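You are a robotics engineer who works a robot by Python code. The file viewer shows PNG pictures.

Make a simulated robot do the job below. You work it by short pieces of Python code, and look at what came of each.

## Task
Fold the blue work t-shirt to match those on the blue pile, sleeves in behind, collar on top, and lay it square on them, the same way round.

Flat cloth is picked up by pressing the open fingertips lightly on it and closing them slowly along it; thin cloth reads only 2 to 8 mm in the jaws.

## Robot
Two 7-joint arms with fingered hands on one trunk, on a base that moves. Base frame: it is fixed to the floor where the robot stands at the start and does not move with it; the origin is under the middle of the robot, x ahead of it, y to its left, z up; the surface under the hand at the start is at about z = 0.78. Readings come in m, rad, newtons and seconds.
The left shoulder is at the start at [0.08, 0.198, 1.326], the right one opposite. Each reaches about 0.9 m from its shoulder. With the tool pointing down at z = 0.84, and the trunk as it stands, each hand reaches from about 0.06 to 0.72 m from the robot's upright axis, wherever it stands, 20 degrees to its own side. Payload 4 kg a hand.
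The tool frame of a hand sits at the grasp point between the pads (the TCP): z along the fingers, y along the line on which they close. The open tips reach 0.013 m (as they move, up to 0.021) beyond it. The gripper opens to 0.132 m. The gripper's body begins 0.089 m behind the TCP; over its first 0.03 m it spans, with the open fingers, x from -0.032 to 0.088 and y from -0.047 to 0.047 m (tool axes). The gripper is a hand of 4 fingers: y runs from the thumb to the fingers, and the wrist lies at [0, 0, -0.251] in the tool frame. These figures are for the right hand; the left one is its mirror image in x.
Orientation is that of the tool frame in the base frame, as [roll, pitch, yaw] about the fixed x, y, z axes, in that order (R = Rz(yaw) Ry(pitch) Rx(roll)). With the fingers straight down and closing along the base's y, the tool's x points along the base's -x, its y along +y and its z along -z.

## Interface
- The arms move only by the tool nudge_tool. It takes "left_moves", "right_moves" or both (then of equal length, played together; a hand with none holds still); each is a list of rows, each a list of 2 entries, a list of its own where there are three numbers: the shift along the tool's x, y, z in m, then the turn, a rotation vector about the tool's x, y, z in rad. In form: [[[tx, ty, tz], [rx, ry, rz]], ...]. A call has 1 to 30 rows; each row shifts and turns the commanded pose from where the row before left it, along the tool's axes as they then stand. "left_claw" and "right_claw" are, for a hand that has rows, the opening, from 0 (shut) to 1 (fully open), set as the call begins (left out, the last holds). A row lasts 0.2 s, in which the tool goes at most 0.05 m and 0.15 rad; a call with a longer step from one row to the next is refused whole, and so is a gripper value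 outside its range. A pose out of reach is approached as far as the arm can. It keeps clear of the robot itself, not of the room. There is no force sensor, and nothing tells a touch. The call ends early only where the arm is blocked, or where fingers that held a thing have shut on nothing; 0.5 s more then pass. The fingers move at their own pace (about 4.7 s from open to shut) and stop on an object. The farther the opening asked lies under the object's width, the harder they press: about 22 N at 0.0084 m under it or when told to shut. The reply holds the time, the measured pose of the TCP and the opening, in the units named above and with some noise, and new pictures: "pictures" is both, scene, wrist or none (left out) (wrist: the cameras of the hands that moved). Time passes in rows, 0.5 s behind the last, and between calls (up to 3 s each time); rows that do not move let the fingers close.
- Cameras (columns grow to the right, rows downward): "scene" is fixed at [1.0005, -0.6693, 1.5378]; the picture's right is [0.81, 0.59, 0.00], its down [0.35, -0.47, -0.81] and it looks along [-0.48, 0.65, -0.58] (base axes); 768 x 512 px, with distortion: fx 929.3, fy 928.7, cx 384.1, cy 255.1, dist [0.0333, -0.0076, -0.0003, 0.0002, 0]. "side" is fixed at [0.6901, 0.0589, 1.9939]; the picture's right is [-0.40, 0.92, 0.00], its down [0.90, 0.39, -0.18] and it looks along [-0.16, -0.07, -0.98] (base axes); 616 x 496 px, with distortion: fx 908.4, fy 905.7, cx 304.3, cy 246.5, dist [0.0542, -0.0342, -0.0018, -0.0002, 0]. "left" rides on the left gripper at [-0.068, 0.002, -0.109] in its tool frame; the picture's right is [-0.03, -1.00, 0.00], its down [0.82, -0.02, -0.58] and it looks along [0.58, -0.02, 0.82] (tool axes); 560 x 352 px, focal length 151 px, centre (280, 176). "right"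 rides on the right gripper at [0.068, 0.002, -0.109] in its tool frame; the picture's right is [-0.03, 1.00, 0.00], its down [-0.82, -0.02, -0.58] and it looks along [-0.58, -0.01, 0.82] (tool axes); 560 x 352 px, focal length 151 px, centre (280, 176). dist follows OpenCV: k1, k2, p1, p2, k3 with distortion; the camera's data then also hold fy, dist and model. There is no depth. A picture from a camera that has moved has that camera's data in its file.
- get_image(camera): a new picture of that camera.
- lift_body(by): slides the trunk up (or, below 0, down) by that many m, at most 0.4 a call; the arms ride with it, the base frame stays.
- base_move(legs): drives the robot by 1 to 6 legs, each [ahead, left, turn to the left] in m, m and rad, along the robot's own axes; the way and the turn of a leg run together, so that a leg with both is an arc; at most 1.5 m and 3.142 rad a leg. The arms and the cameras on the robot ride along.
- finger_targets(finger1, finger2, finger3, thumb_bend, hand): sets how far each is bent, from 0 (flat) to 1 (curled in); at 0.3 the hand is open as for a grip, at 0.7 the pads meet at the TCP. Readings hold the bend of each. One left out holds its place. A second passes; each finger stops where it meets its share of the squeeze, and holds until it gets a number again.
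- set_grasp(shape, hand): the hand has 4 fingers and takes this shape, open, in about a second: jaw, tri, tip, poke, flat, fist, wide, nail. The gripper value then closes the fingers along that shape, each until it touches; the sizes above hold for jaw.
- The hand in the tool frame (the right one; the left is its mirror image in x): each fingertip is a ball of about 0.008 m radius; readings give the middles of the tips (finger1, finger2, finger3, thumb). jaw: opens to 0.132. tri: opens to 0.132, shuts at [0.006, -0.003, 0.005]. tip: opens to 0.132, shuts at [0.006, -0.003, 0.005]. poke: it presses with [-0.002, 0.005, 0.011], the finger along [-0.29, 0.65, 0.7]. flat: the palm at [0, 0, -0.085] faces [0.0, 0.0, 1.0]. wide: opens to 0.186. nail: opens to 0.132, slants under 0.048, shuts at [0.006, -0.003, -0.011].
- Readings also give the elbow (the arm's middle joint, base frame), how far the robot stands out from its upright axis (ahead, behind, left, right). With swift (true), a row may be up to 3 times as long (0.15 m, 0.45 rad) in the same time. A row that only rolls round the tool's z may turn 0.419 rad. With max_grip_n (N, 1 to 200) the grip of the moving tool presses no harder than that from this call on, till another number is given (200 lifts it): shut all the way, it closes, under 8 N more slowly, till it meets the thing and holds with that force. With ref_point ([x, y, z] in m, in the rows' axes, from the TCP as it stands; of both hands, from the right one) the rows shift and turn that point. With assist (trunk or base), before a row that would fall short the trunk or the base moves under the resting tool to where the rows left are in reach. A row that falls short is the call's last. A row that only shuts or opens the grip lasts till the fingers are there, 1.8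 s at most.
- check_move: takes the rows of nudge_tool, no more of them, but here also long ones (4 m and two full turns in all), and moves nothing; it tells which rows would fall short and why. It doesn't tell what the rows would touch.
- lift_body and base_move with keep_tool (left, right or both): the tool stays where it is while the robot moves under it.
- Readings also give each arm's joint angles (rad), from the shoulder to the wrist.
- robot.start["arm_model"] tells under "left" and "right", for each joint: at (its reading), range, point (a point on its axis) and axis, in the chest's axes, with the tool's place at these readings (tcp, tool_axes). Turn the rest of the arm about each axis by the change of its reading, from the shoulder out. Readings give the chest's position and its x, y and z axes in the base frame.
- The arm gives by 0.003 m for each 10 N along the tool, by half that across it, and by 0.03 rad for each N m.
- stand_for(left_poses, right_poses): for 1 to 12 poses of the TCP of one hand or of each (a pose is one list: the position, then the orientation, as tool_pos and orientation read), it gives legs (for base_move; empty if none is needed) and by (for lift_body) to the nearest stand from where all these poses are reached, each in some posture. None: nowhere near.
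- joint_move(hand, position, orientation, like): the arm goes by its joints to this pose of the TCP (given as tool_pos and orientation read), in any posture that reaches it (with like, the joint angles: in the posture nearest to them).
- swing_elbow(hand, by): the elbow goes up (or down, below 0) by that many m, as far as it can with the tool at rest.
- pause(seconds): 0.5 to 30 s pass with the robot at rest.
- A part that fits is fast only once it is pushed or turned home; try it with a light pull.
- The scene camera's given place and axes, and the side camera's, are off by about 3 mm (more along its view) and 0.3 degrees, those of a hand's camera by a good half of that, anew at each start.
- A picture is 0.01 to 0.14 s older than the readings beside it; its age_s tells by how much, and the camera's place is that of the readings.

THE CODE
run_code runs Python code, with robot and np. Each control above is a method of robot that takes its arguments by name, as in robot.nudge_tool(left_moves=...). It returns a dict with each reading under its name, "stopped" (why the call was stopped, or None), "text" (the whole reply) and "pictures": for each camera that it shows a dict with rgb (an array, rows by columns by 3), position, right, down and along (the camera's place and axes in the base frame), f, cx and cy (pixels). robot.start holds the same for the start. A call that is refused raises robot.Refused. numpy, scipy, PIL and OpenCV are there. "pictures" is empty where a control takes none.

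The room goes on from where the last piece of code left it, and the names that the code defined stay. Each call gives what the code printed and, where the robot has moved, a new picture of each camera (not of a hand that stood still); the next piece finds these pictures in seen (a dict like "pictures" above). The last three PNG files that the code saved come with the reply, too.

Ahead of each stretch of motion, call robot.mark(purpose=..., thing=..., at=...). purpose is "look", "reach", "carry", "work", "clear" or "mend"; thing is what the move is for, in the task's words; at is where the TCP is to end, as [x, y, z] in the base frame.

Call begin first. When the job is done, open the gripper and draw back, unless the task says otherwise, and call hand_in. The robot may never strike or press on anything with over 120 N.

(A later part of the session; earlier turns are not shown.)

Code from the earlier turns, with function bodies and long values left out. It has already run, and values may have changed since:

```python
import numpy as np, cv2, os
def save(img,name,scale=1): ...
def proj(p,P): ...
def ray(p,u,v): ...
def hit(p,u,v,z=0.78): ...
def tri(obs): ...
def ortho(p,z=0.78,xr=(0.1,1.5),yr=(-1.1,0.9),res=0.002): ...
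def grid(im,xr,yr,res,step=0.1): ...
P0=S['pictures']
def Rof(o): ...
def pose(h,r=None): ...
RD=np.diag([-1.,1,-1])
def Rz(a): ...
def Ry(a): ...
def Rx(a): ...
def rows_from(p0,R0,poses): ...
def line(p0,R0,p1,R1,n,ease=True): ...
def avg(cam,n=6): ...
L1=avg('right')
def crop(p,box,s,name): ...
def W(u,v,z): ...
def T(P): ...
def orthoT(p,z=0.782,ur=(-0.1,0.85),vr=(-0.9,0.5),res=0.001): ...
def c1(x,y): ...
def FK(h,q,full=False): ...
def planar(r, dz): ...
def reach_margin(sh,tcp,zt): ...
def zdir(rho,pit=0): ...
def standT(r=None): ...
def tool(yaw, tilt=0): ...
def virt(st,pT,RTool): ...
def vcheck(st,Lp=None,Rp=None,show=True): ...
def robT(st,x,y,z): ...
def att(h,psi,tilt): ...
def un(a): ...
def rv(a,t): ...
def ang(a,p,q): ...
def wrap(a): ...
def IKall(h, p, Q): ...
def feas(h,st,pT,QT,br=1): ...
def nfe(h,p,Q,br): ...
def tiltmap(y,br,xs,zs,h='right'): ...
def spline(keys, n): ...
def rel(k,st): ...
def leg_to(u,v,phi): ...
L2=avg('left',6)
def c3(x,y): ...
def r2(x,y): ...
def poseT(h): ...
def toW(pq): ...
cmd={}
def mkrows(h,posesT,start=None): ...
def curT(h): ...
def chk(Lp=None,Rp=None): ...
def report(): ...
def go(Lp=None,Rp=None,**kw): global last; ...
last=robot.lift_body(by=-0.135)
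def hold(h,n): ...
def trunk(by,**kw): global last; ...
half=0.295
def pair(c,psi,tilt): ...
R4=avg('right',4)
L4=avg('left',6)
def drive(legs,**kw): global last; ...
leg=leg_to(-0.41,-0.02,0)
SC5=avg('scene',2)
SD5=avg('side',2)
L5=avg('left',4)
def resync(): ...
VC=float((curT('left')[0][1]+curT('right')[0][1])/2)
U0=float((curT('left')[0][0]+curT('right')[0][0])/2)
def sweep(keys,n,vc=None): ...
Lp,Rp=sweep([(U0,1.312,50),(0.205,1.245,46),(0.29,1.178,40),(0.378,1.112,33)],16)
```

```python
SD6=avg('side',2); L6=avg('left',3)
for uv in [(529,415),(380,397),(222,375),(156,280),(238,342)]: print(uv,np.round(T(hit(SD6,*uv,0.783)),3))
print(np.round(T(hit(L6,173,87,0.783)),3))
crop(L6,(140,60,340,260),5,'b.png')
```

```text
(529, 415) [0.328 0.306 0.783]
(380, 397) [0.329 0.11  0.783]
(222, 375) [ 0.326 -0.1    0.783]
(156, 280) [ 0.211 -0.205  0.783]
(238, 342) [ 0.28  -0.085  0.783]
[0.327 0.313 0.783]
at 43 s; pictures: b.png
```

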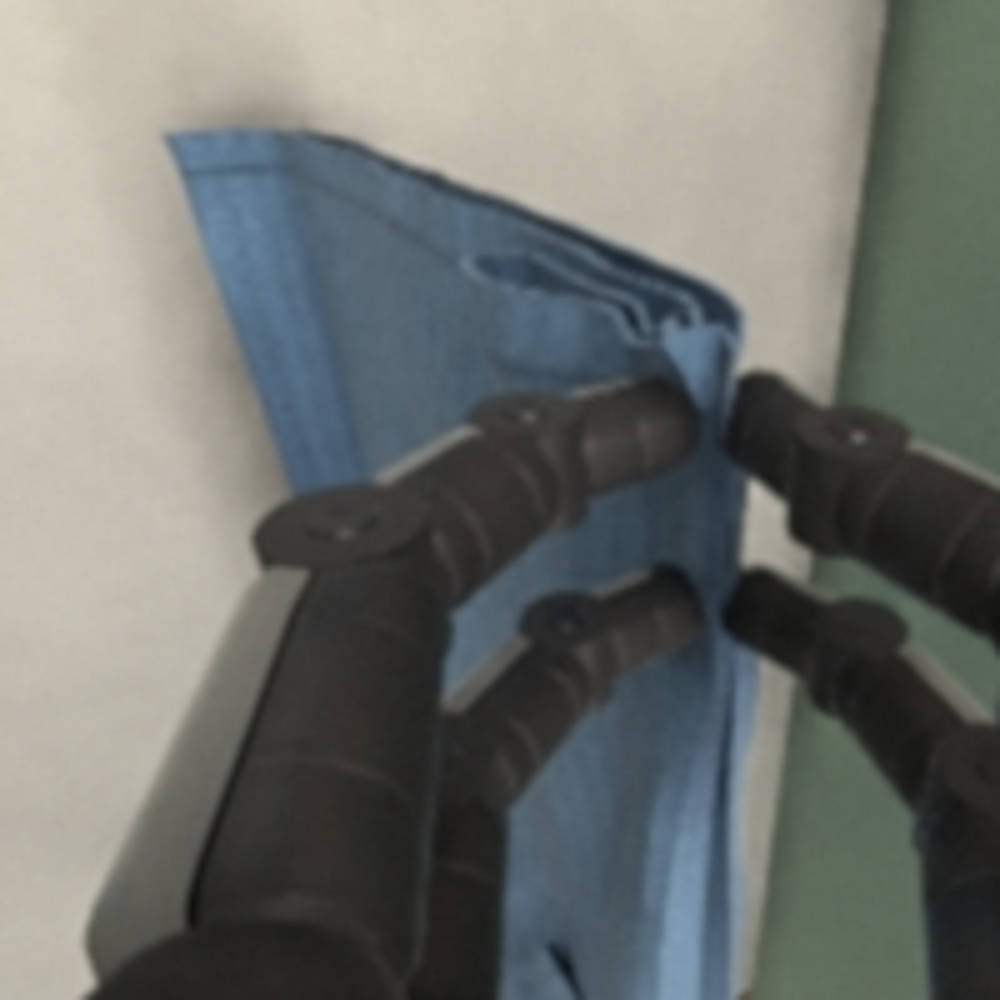

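```python
robot.mark(purpose="work",thing="blue t-shirt: lay the front over the left sleeve, the right sleeve under it",at=[float(a) for a in W(0.19,VC-half,0.805)])
trunk(-0.19,keep_tool='both')
Lp,Rp=sweep([(0.378,1.112,33),(0.412,1.062,32),(0.408,1.030,31),(0.362,1.000,30),(0.315,0.958,30),(0.272,0.912,30)],18)
if chk(Lp,Rp):
    r=go(Lp,Rp,pictures='wrist'); crop(r['pictures']['left'],(120,20,380,260),4,'b.png')
```

```text
t 48.0 stopped None stand [-0.412 -0.02   0.101  1.322] []
left [0.378  0.2803 1.1137] w 0.0  err mm [0.  0.7 1.7] deg [ 0.  -0.1  0.2] 
    tips [[-0.0183, 0.0109, 0.0052], [0.0171, 0.0076, 0.0063], [0.0179, -0.009, 0.0061], [-0.0203, -0.0059, 0.0049]] bend [0.69, 0.7, 0.69, 0.7] 
    q [0.173, 0.794, 0.642, 0.616, 2.684, 1.78, -0.71] elbow [-0.05  0.23  1.22]
right [ 0.3797 -0.3121  1.1129] w 0.0  err mm [ 1.7 -1.6  0.9] deg [ 0.1 -0.3  0.2] 
    tips [[0.0181, 0.0103, 0.0061], [-0.0179, 0.0117, 0.0074], [-0.0185, -0.0054, 0.0067], [0.0175, -0.0052, 0.0049]] bend [0.68, 0.67, 0.71, 0.7] 
    q [0.171, 0.857, 0.401, 0.869, 2.635, 1.88, 2.398] elbow [-0.04 -0.27  1.2 ]
every row is in reach [(np.float64(0.022), np.float64(0.008), 18), (np.float64(0.022), np.float64(0.008), 18)]
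t 52.3 stopped None stand [-0.412 -0.02   0.101  1.322] []
left [0.2719 0.2795 0.9143] w 0.0  err mm [-0.1 -0.   2.3] deg [ 0.  -0.3  0.4] 
    tips [[-0.0183, 0.0109, 0.0052], [0.0171, 0.0076, 0.0063], [0.0179, -0.009, 0.0061], [-0.0203, -0.0059, 0.0049]] bend [0.69, 0.7, 0.69, 0.7] 
    q [0.206, 0.195, 0.677, 1.0, 2.766, 1.611, -0.681] elbow [-0.15  0.22  1.08]
right [ 0.2741 -0.312   0.9125] w 0.0  err mm [ 2.1 -1.5  0.5] deg [-0.2 -0.6 -0. ] 
    tips [[0.0181, 0.0103, 0.0061], [-0.0179, 0.0117, 0.0074], [-0.0185, -0.0054, 0.0067], [0.0176, -0.0053, 0.006]] bend [0.68, 0.67, 0.71, 0.7] 
    q [0.199, 0.311, 0.379, 1.244, 2.728, 1.686, 2.445] elbow [-0.15 -0.25  1.06]
at 53 s; pictures: scene, right, left, side, b.png
```

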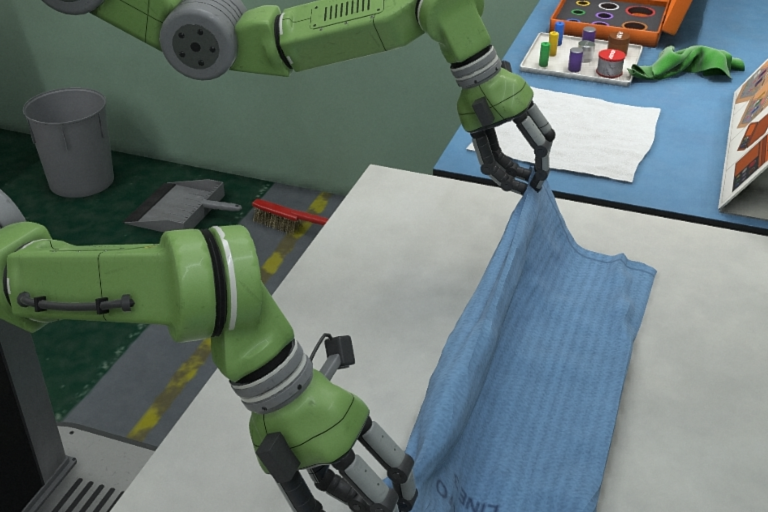

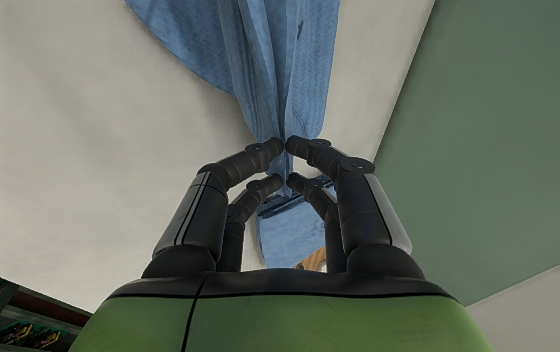

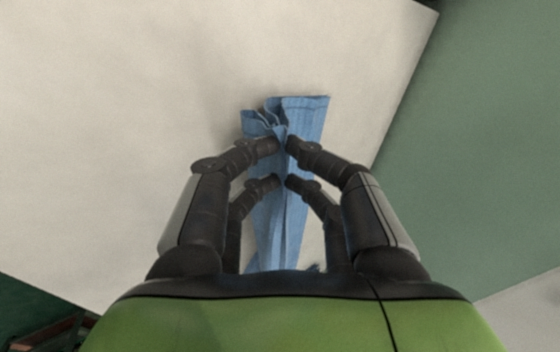

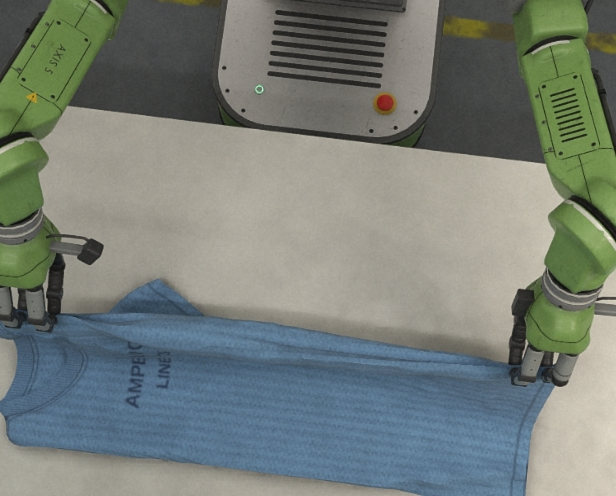

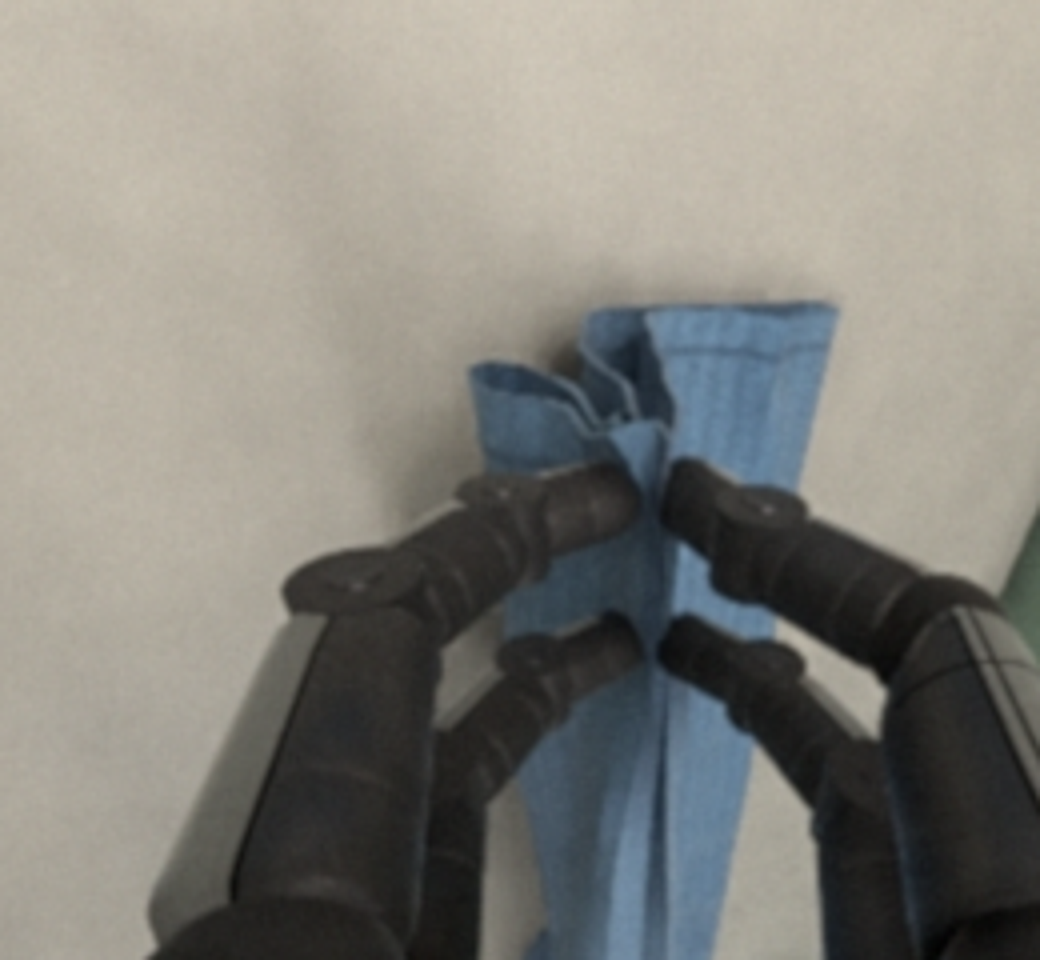

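```python
SD7=avg('side',2); SC7=avg('scene',2); L7=avg('left',3); R7=avg('right',3)
ur=(0.05,0.55);vr=(-0.45,0.45)
a=grid(orthoT(SD7,0.787,ur,vr,0.0007),ur,vr,0.0007,0.05); save(a,'a.png')
a=grid(orthoT(SC7,0.787,ur,vr,0.0007),ur,vr,0.0007,0.05); save(a,'b.png')
save(R7['rgb'],'c.png',2.5)
for t in (30,25,20,15):
    Lp,Rp=sweep([(0.272,0.912,30),(0.225,0.856,(30+t)/2),(0.186,0.805,t)],8); print(t,end=' '); chk(Lp,Rp)
```

```text
30 every row is in reach [(np.float64(0.021), np.float64(0.0), 8), (np.float64(0.021), np.float64(0.0), 8)]
25 every row is in reach [(np.float64(0.021), np.float64(0.013), 8), (np.float64(0.021), np.float64(0.013), 8)]
20 every row is in reach [(np.float64(0.021), np.float64(0.026), 8), (np.float64(0.021), np.float64(0.026), 8)]
15 every row is in reach [(np.float64(0.021), np.float64(0.04), 8), (np.float64(0.021), np.float64(0.04), 8)]
at 53 s; pictures: scene, side, a.png, b.png, c.png
```

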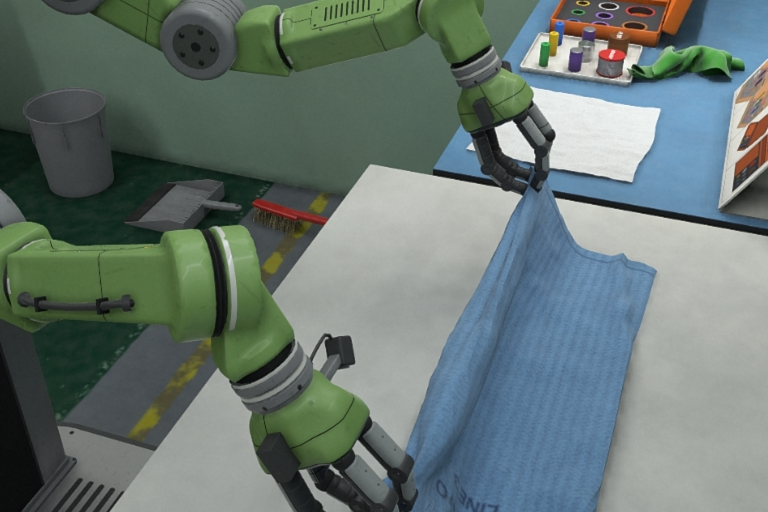

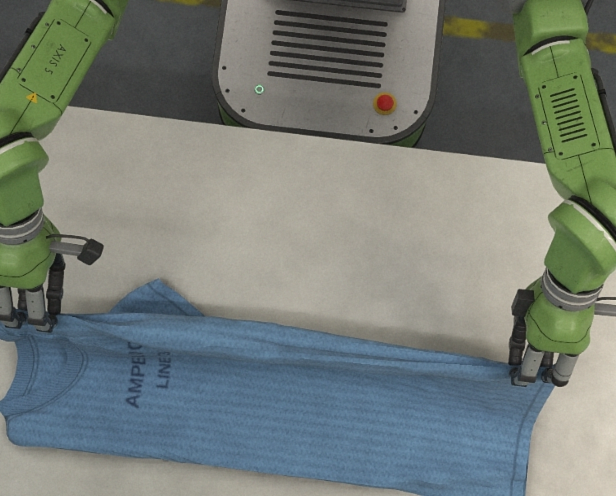

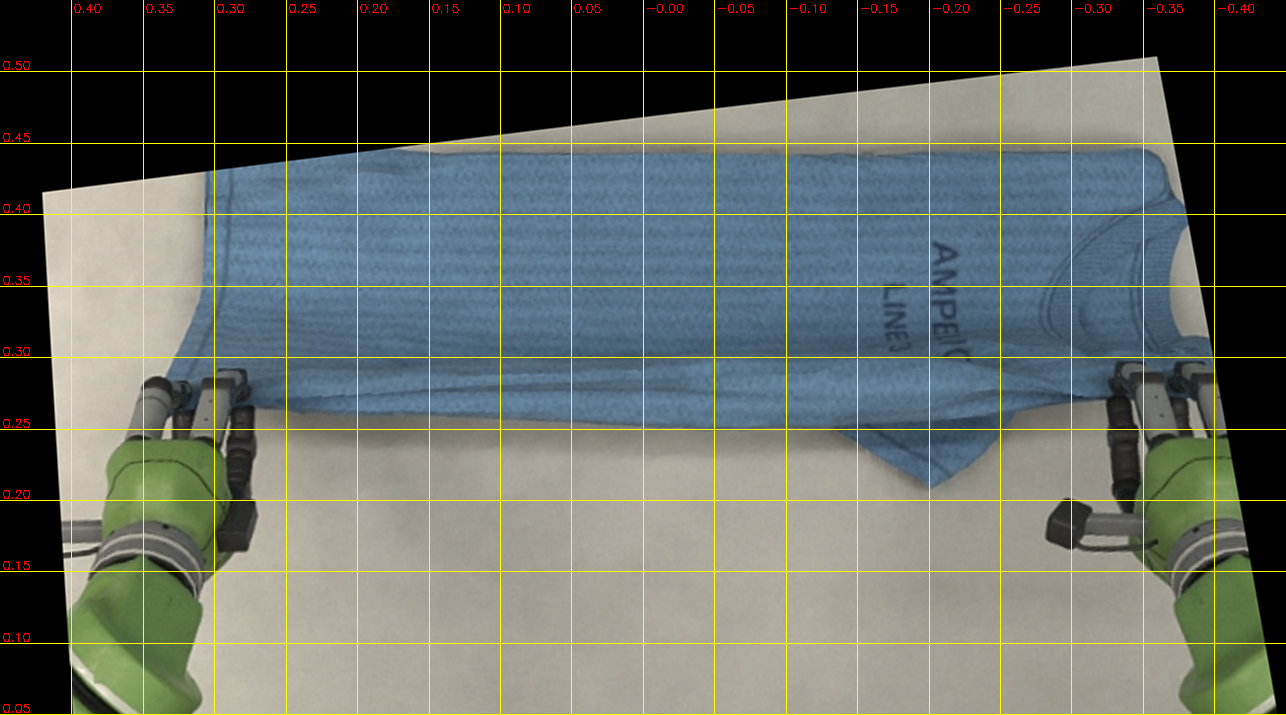

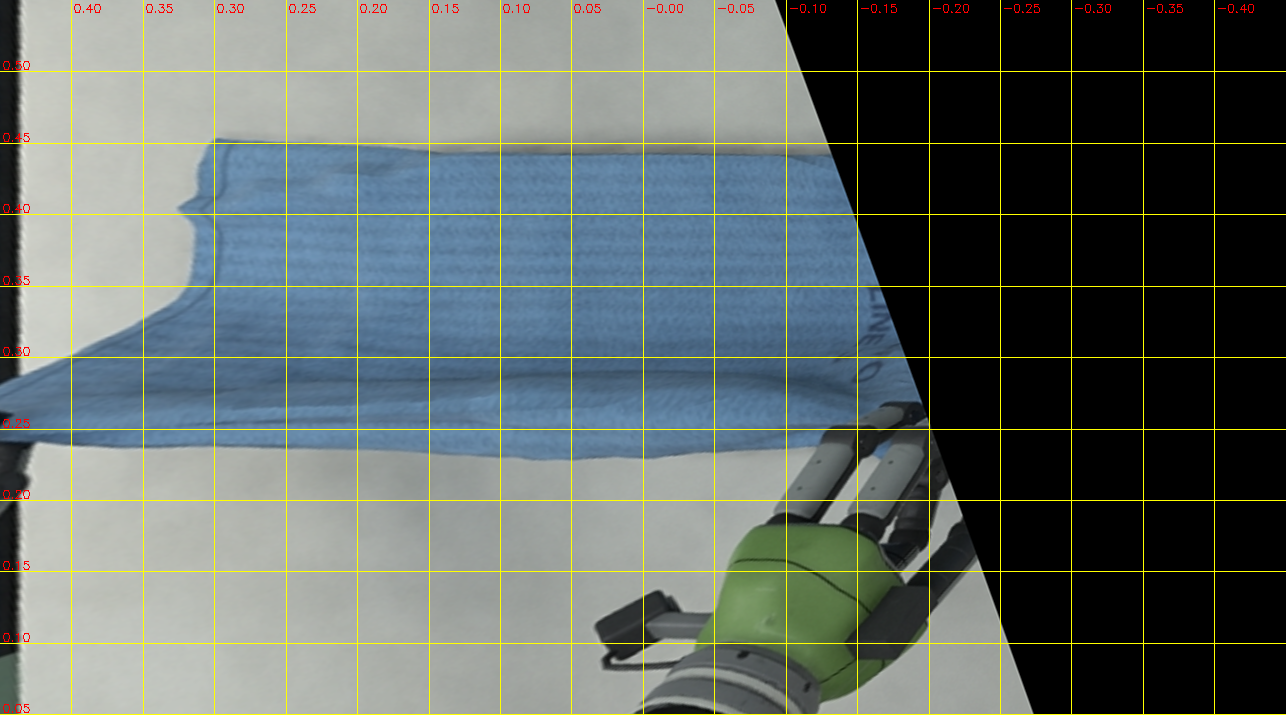

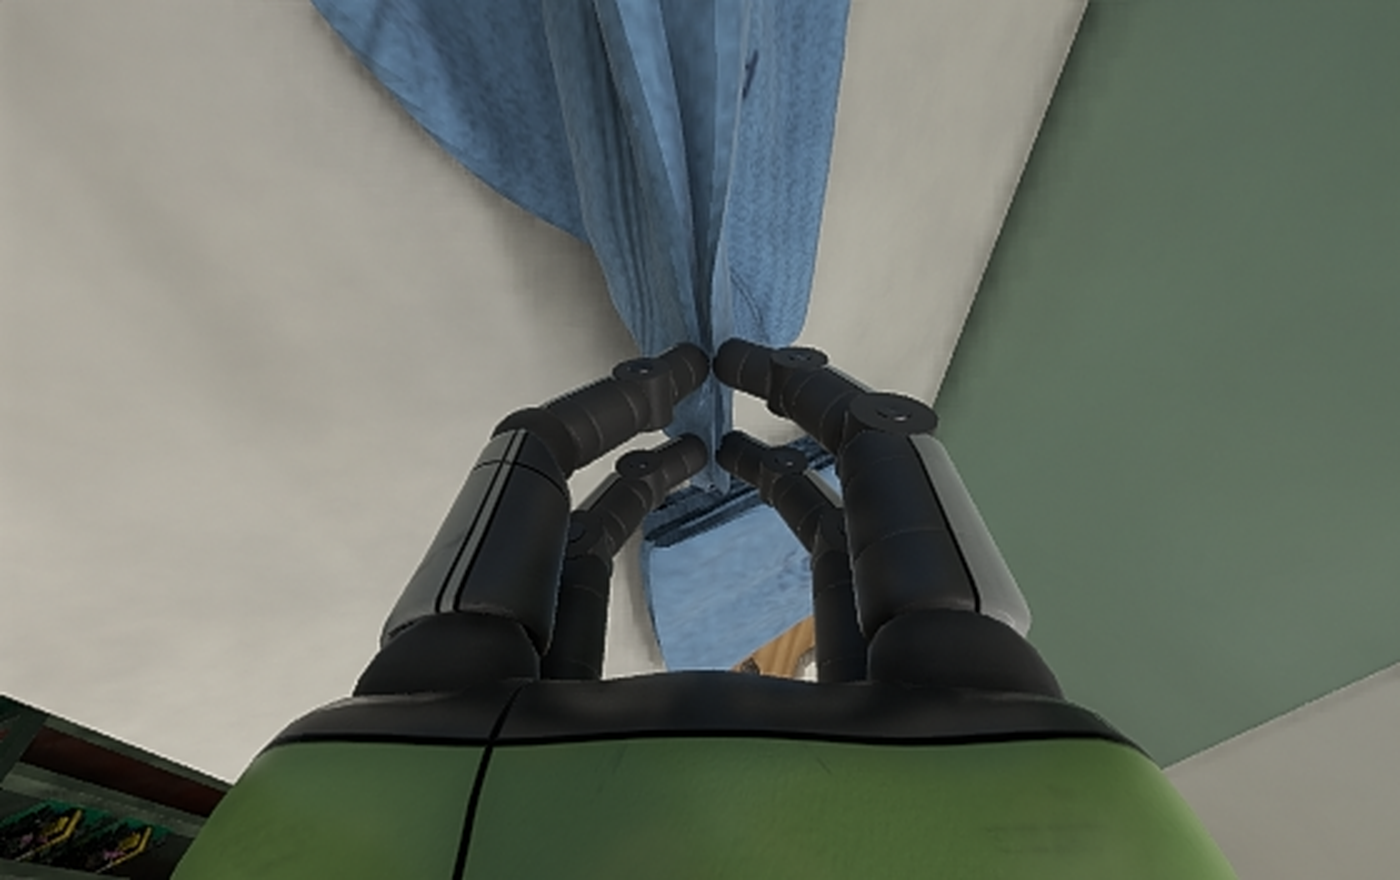

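```python
ur=(0.22,0.72);vr=(-0.82,-0.40)
row=[]
for z in (0.82,):
    ims=[grid(orthoT(p,z,ur,vr,0.0008),ur,vr,0.0008,0.05) for p in (L1,R4,L4)]
    row.append(np.hstack(ims))
ims=[grid(orthoT(p,0.785,ur,vr,0.0008),ur,vr,0.0008,0.05) for p in (L1,R4,L4)]
row.append(np.hstack(ims))
save(np.vstack(row),'a.png')
crop(R4,(0,0,140,140),8,'b.png'); crop(L4,(40,170,200,280),8,'c.png')
```

```text
at 53 s; pictures: a.png, b.png, c.png
```

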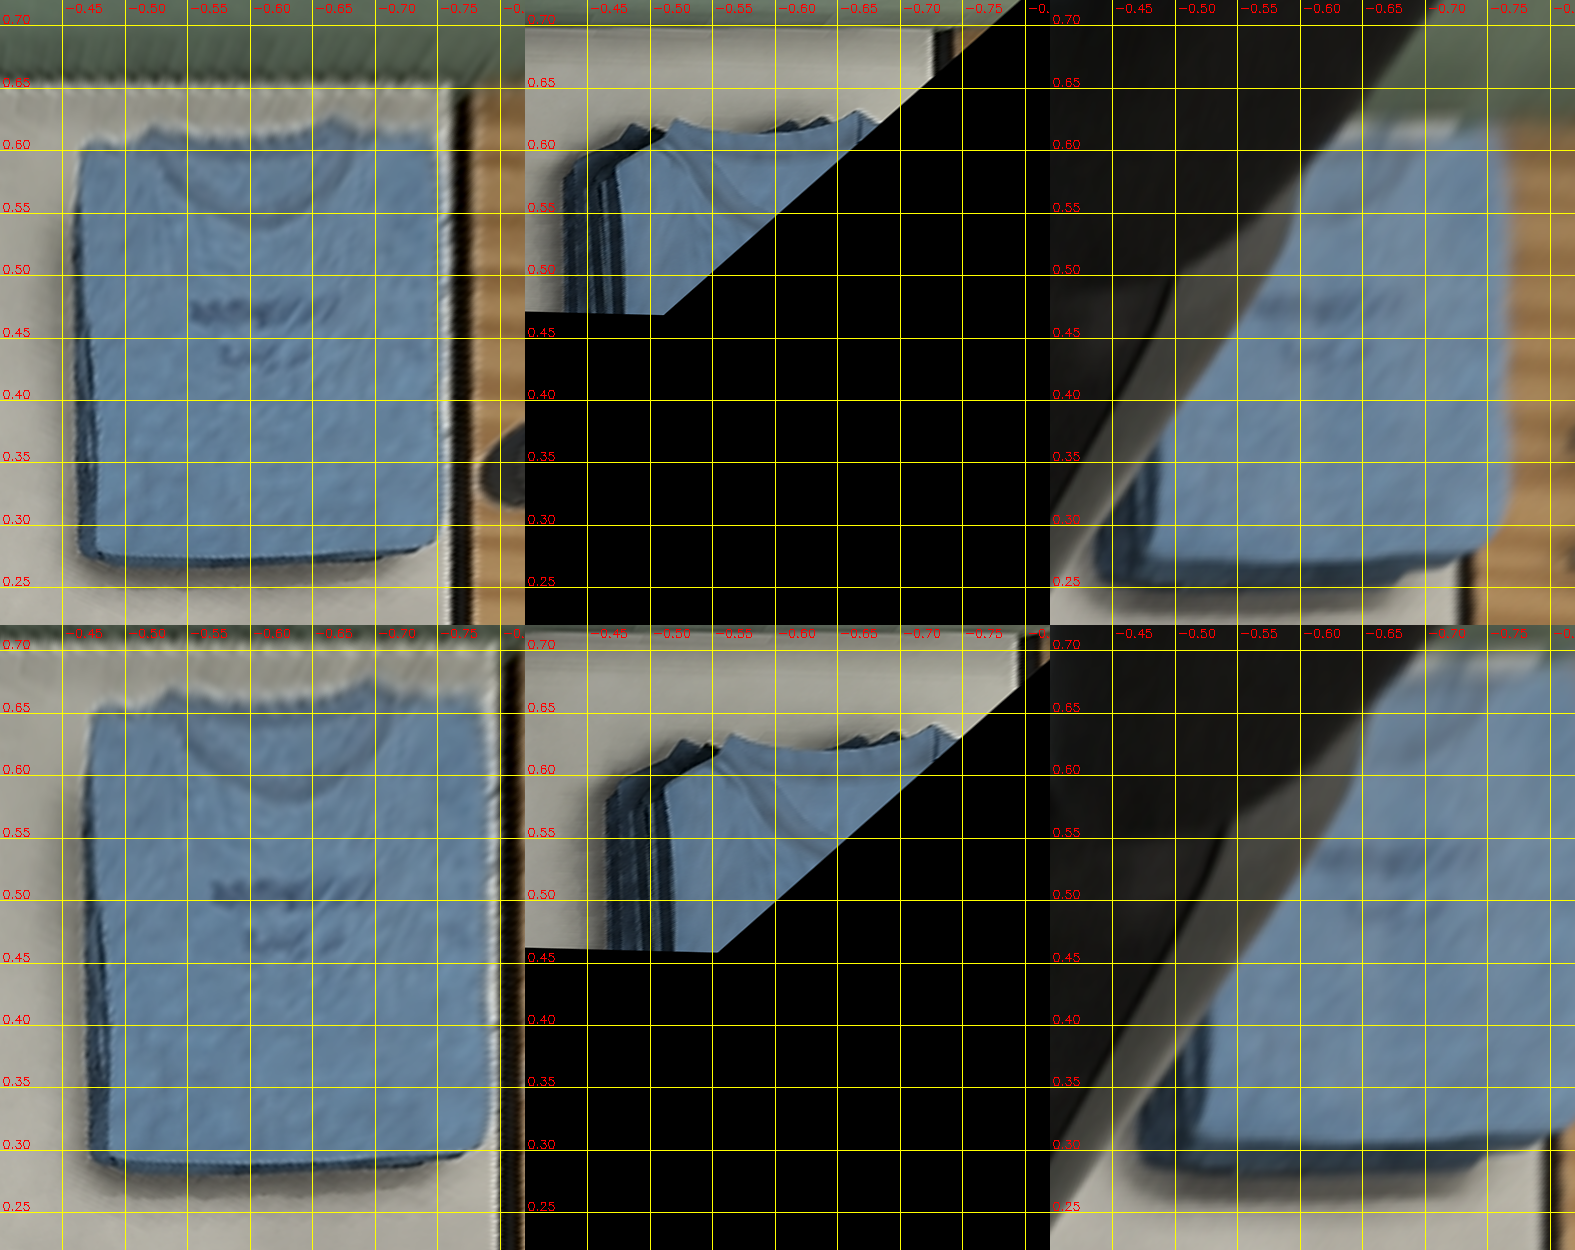

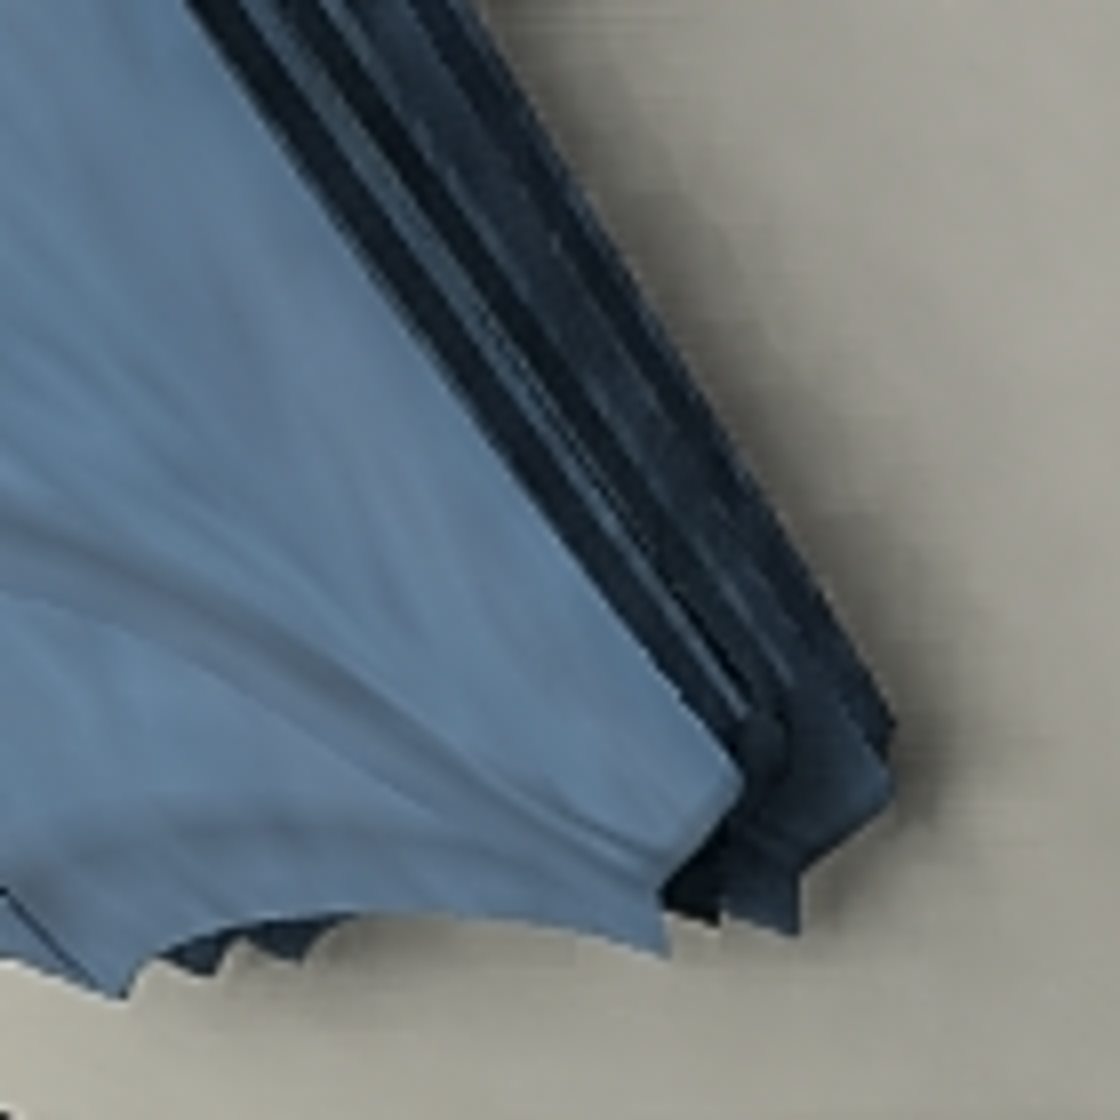

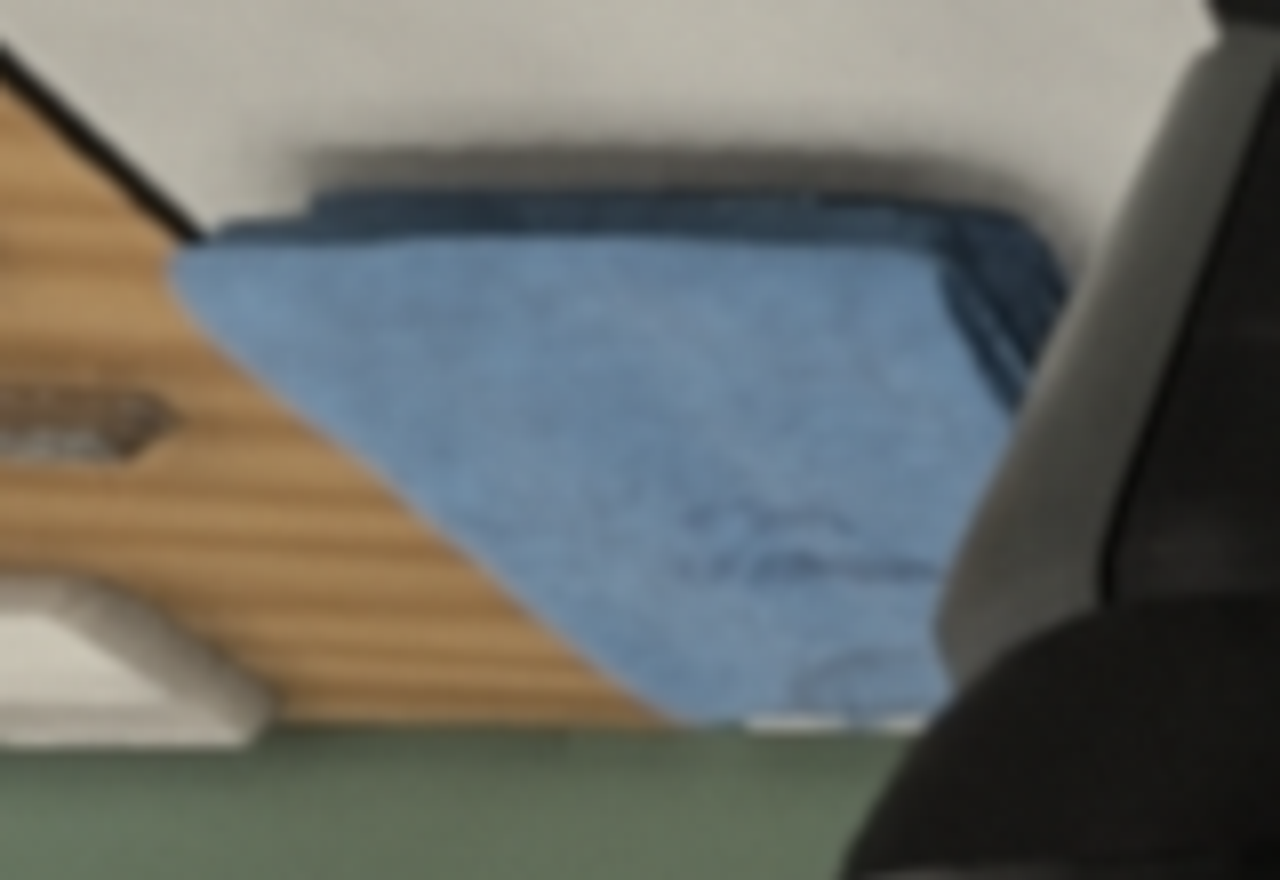

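```python
Lp,Rp=sweep([(0.272,0.912,30),(0.258,0.872,30),(0.226,0.838,30),(0.194,0.803,29)],10)
if chk(Lp,Rp):
    r=go(Lp,Rp,pictures='wrist'); crop(r['pictures']['left'],(200,40,440,240),5,'b.png')
    ur=(0.05,0.55);vr=(-0.45,0.45)
    save(grid(orthoT(avg('side',2),0.787,ur,vr,0.0007),ur,vr,0.0007,0.05),'a.png')
```

```text
every row is in reach [(np.float64(0.018), np.float64(0.006), 10), (np.float64(0.018), np.float64(0.006), 10)]
t 56.0 stopped None stand [-0.412 -0.02   0.101  1.321] []
left [0.194  0.2794 0.8047] w 0.0  err mm [-0.  -0.1  1.7] deg [-0.1 -0.1  0.1] 
    tips [[-0.0183, 0.0109, 0.0052], [0.0171, 0.0076, 0.0063], [0.0179, -0.009, 0.0061], [-0.0203, -0.0059, 0.0049]] bend [0.69, 0.7, 0.7, 0.7] 
    q [0.244, -0.01, 0.499, 1.213, 2.862, 1.429, -0.674] elbow [-0.23  0.2   1.02]
right [ 0.1968 -0.3123  0.8031] w 0.0  err mm [ 2.8 -1.8  0.1] deg [ 0.  -0.7  0.1] 
    tips [[0.0181, 0.0103, 0.0061], [-0.0179, 0.0117, 0.0074], [-0.0185, -0.0054, 0.0067], [0.0176, -0.0057, 0.0047]] bend [0.68, 0.67, 0.71, 0.7] 
    q [0.236, 0.04, 0.365, 1.316, 2.85, 1.44, 2.484] elbow [-0.23 -0.24  1.01]
at 56 s; pictures: scene, right, left, side, b.png, a.png
```

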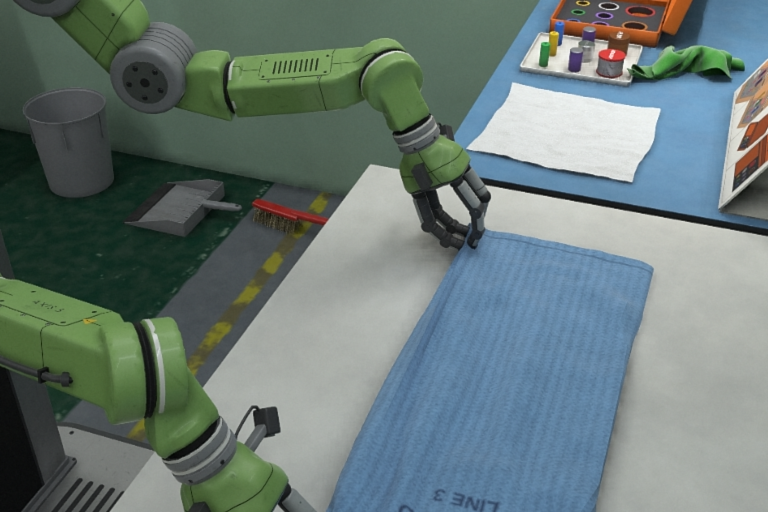

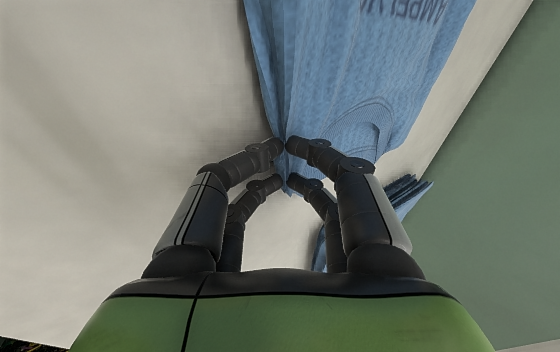

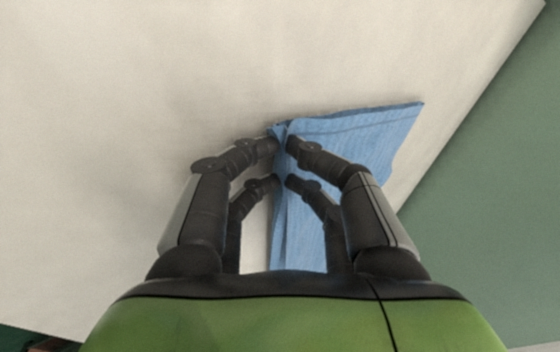

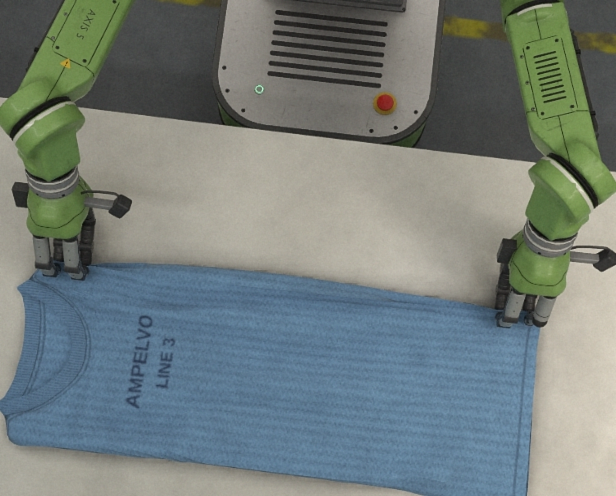

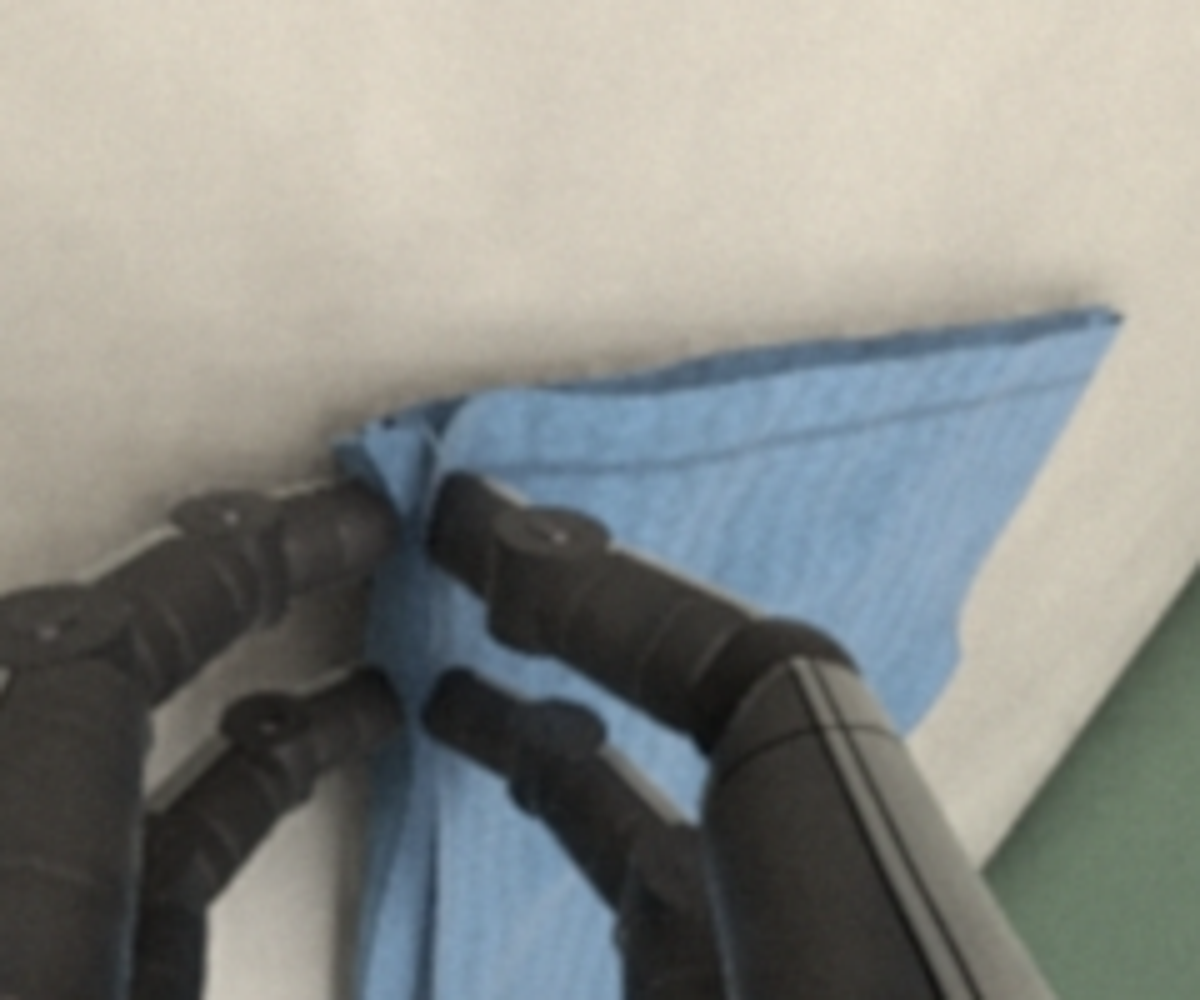

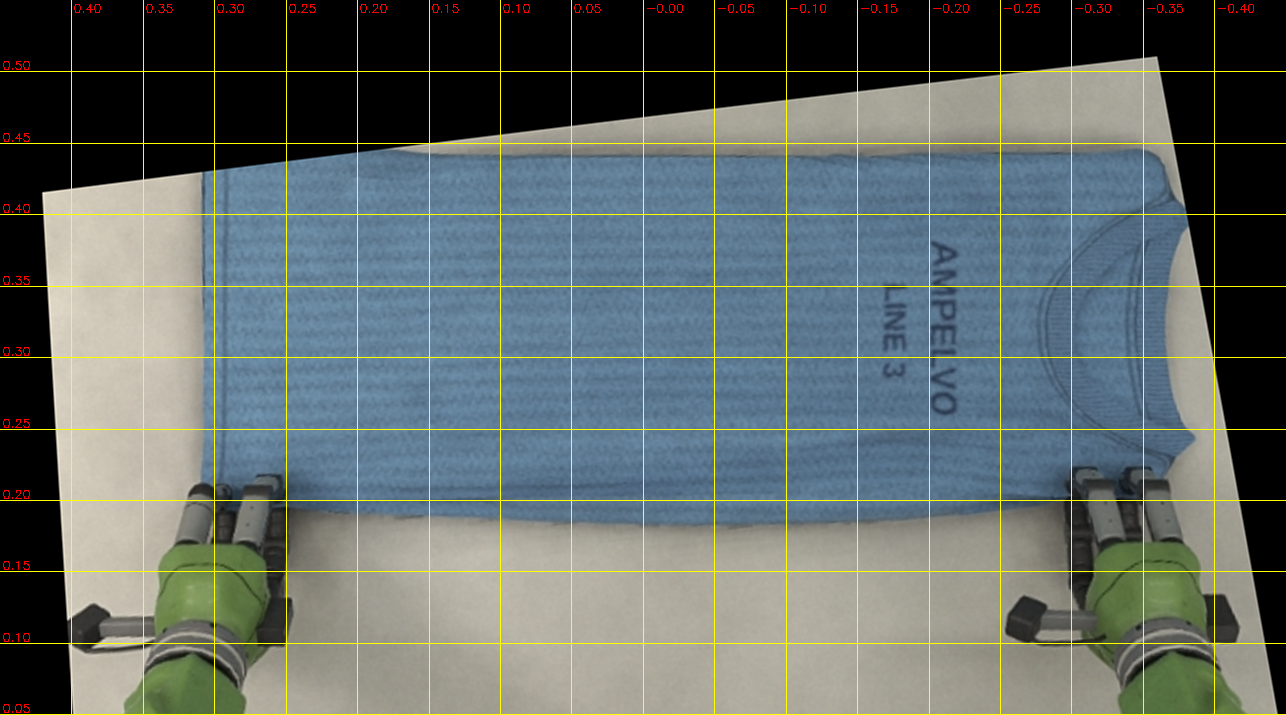

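```python
def att2(h,psi,tilt): # psi=0: hands side by side facing +u, cameras outboard; tilt leans the fingers toward the collar side
    return Rz(psi-90)@Rx(tilt)@(Rz(180) if True else np.eye(3))@RD if h=='left' else Rz(psi-90)@Rx(tilt)@RD@Rz(180)
def att2(h,psi,tilt):
    base=Rz(psi-90)@Rx(tilt)
    return base@Rz(180)@RD if h=='left' else base@Rz(180)@RD
print(np.round(att2('left',0,0),2))  # left camera sits at -x, right camera at +x
print('left cam dir',-att2('left',0,0)[:,0],'right cam dir',att2('right',0,0)[:,0],'z',att2('right',0,30)[:,2])
h2=0.102
def pair2(c,psi,tilt):
    e=Rz(psi)@np.array([0.,1,0]); c=np.array(c,float)
    return (c+h2*e,att2('left',psi,tilt)),(c-h2*e,att2('right',psi,tilt))
CP=np.array([0.312,-0.025])
for phi,x,y in [(-25,0.53,0.05),(-30,0.53,0.03),(-35,0.53,0.05),(-35,0.54,0.08)]:
    a=CP-(Rz(phi)@np.array([x,y,0]))[:2]; st=(round(a[0],3),round(a[1],3),phi,1.321)
    keys=[(*CP,0.87,-90,0),(*CP,0.80,-90,0),(*CP,0.97,-90,2),(CP[0]+0.01,CP[1]-0.03,1.07,-72,20),(*robT(st,0.63,0,1.18),phi,38)]
    PP=[pair2(k[:3],k[3],k[4]) for k in [keys[0]]+list(spline(keys[1:],12))+[]]
    mid=pair2(robT(st,0.56,0,0.88),phi-30,0)
    Lp=[(robT(st,0.6,0.25,0.87),att2('left',phi-20,10))]+[p[0] for p in PP]; Rp=[(robT(st,0.55,-0.2,0.87),att2('right',phi-120,10))]+[p[1] for p in PP]
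    vcheck(st,Lp,Rp)
```

```text
[[ 0. -1.  0.]
 [-1. -0.  0.]
 [ 0.  0. -1.]]
left cam dir [-9.9579925e-17  1.0000000e+00 -0.0000000e+00] right cam dir [ 9.9579925e-17 -1.0000000e+00  0.0000000e+00] z [ 5.00000000e-01  1.11022302e-16 -8.66025404e-01]
(np.float64(-0.189), np.float64(0.154), -25, 1.321) every row is in reach
(np.float64(-0.162), np.float64(0.214), -30, 1.321) every row is in reach
(np.float64(-0.151), np.float64(0.238), -35, 1.321) every row is in reach
(np.float64(-0.176), np.float64(0.219), -35, 1.321) every row is in reach
at 56 s; pictures: scene, side
```

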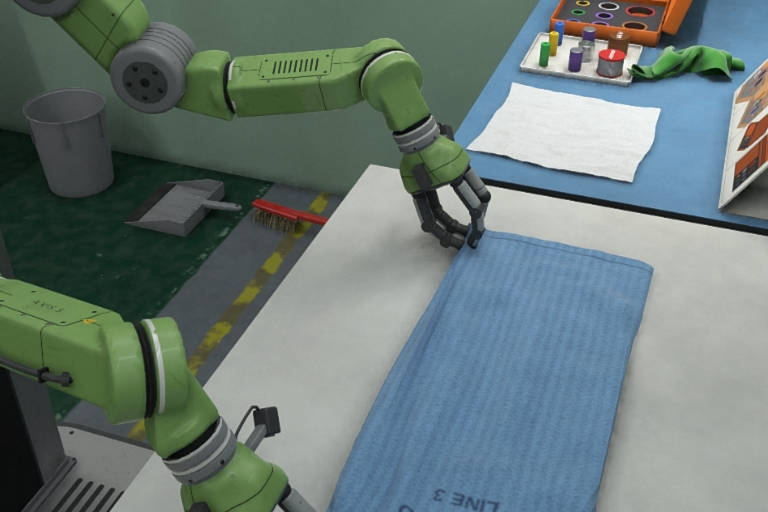

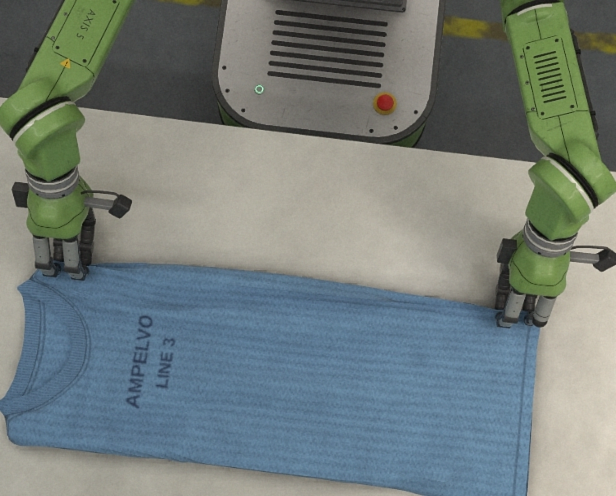

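```python
ks=[(0.1925,0.8035,29),(0.190,0.805,29),(0.1875,0.8065,29),(0.185,0.8085,28.5),(0.182,0.811,28),(0.178,0.815,27),(0.174,0.822,25),(0.170,0.833,22),(0.167,0.846,19),(0.165,0.857,16),(0.165,0.862,14)]
PP=[pair((u,VC,z),-90,t) for u,z,t in ks]; Lp=[a for a,b in PP];Rp=[b for a,b in PP]
robot.mark(purpose="clear",thing="blue t-shirt, sides folded behind",at=[float(a) for a in W(*Rp[-1][0])])
if chk(Lp,Rp):
    r=go(Lp,Rp,left_claw=0.47,right_claw=0.47,pictures='wrist'); crop(r['pictures']['left'],(200,40,440,240),5,'b.png')
    SD8=avg('side',2); save(grid(orthoT(SD8,0.787,ur,vr,0.0007),ur,vr,0.0007,0.05),'a.png')
```

```text
every row is in reach [(np.float64(0.013), np.float64(0.052), 11), (np.float64(0.013), np.float64(0.052), 11)]
t 58.8 stopped None stand [-0.412 -0.02   0.101  1.321] []
left [0.1649 0.2794 0.8638] w 0.0624  err mm [-0.1 -0.1  1.8] deg [-0.1 -0.2  0.2] 
    tips [[-0.0174, 0.0396, 0.0052], [0.0182, 0.0403, 0.0057], [0.0192, -0.0384, 0.0043], [-0.019, -0.0395, 0.005]] bend [0.51, 0.51, 0.51, 0.51] 
    q [0.227, 0.03, 0.702, 1.145, 2.538, 1.998, -0.88] elbow [-0.19  0.21  1.05]
right [ 0.1682 -0.3124  0.8619] w 0.0613  err mm [ 3.2 -1.9 -0.1] deg [ 0.1 -0.7 -0. ] 
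    tips [[0.0178, 0.0388, 0.005], [-0.0182, 0.0386, 0.0055], [-0.0179, -0.0391, 0.005], [0.0188, -0.0387, 0.0045]] bend [0.51, 0.51, 0.51, 0.51] 
    q [0.22, 0.086, 0.553, 1.269, 2.52, 2.03, 2.26] elbow [-0.19 -0.25  1.04]
at 59 s; pictures: scene, right, left, side, b.png, a.png
```

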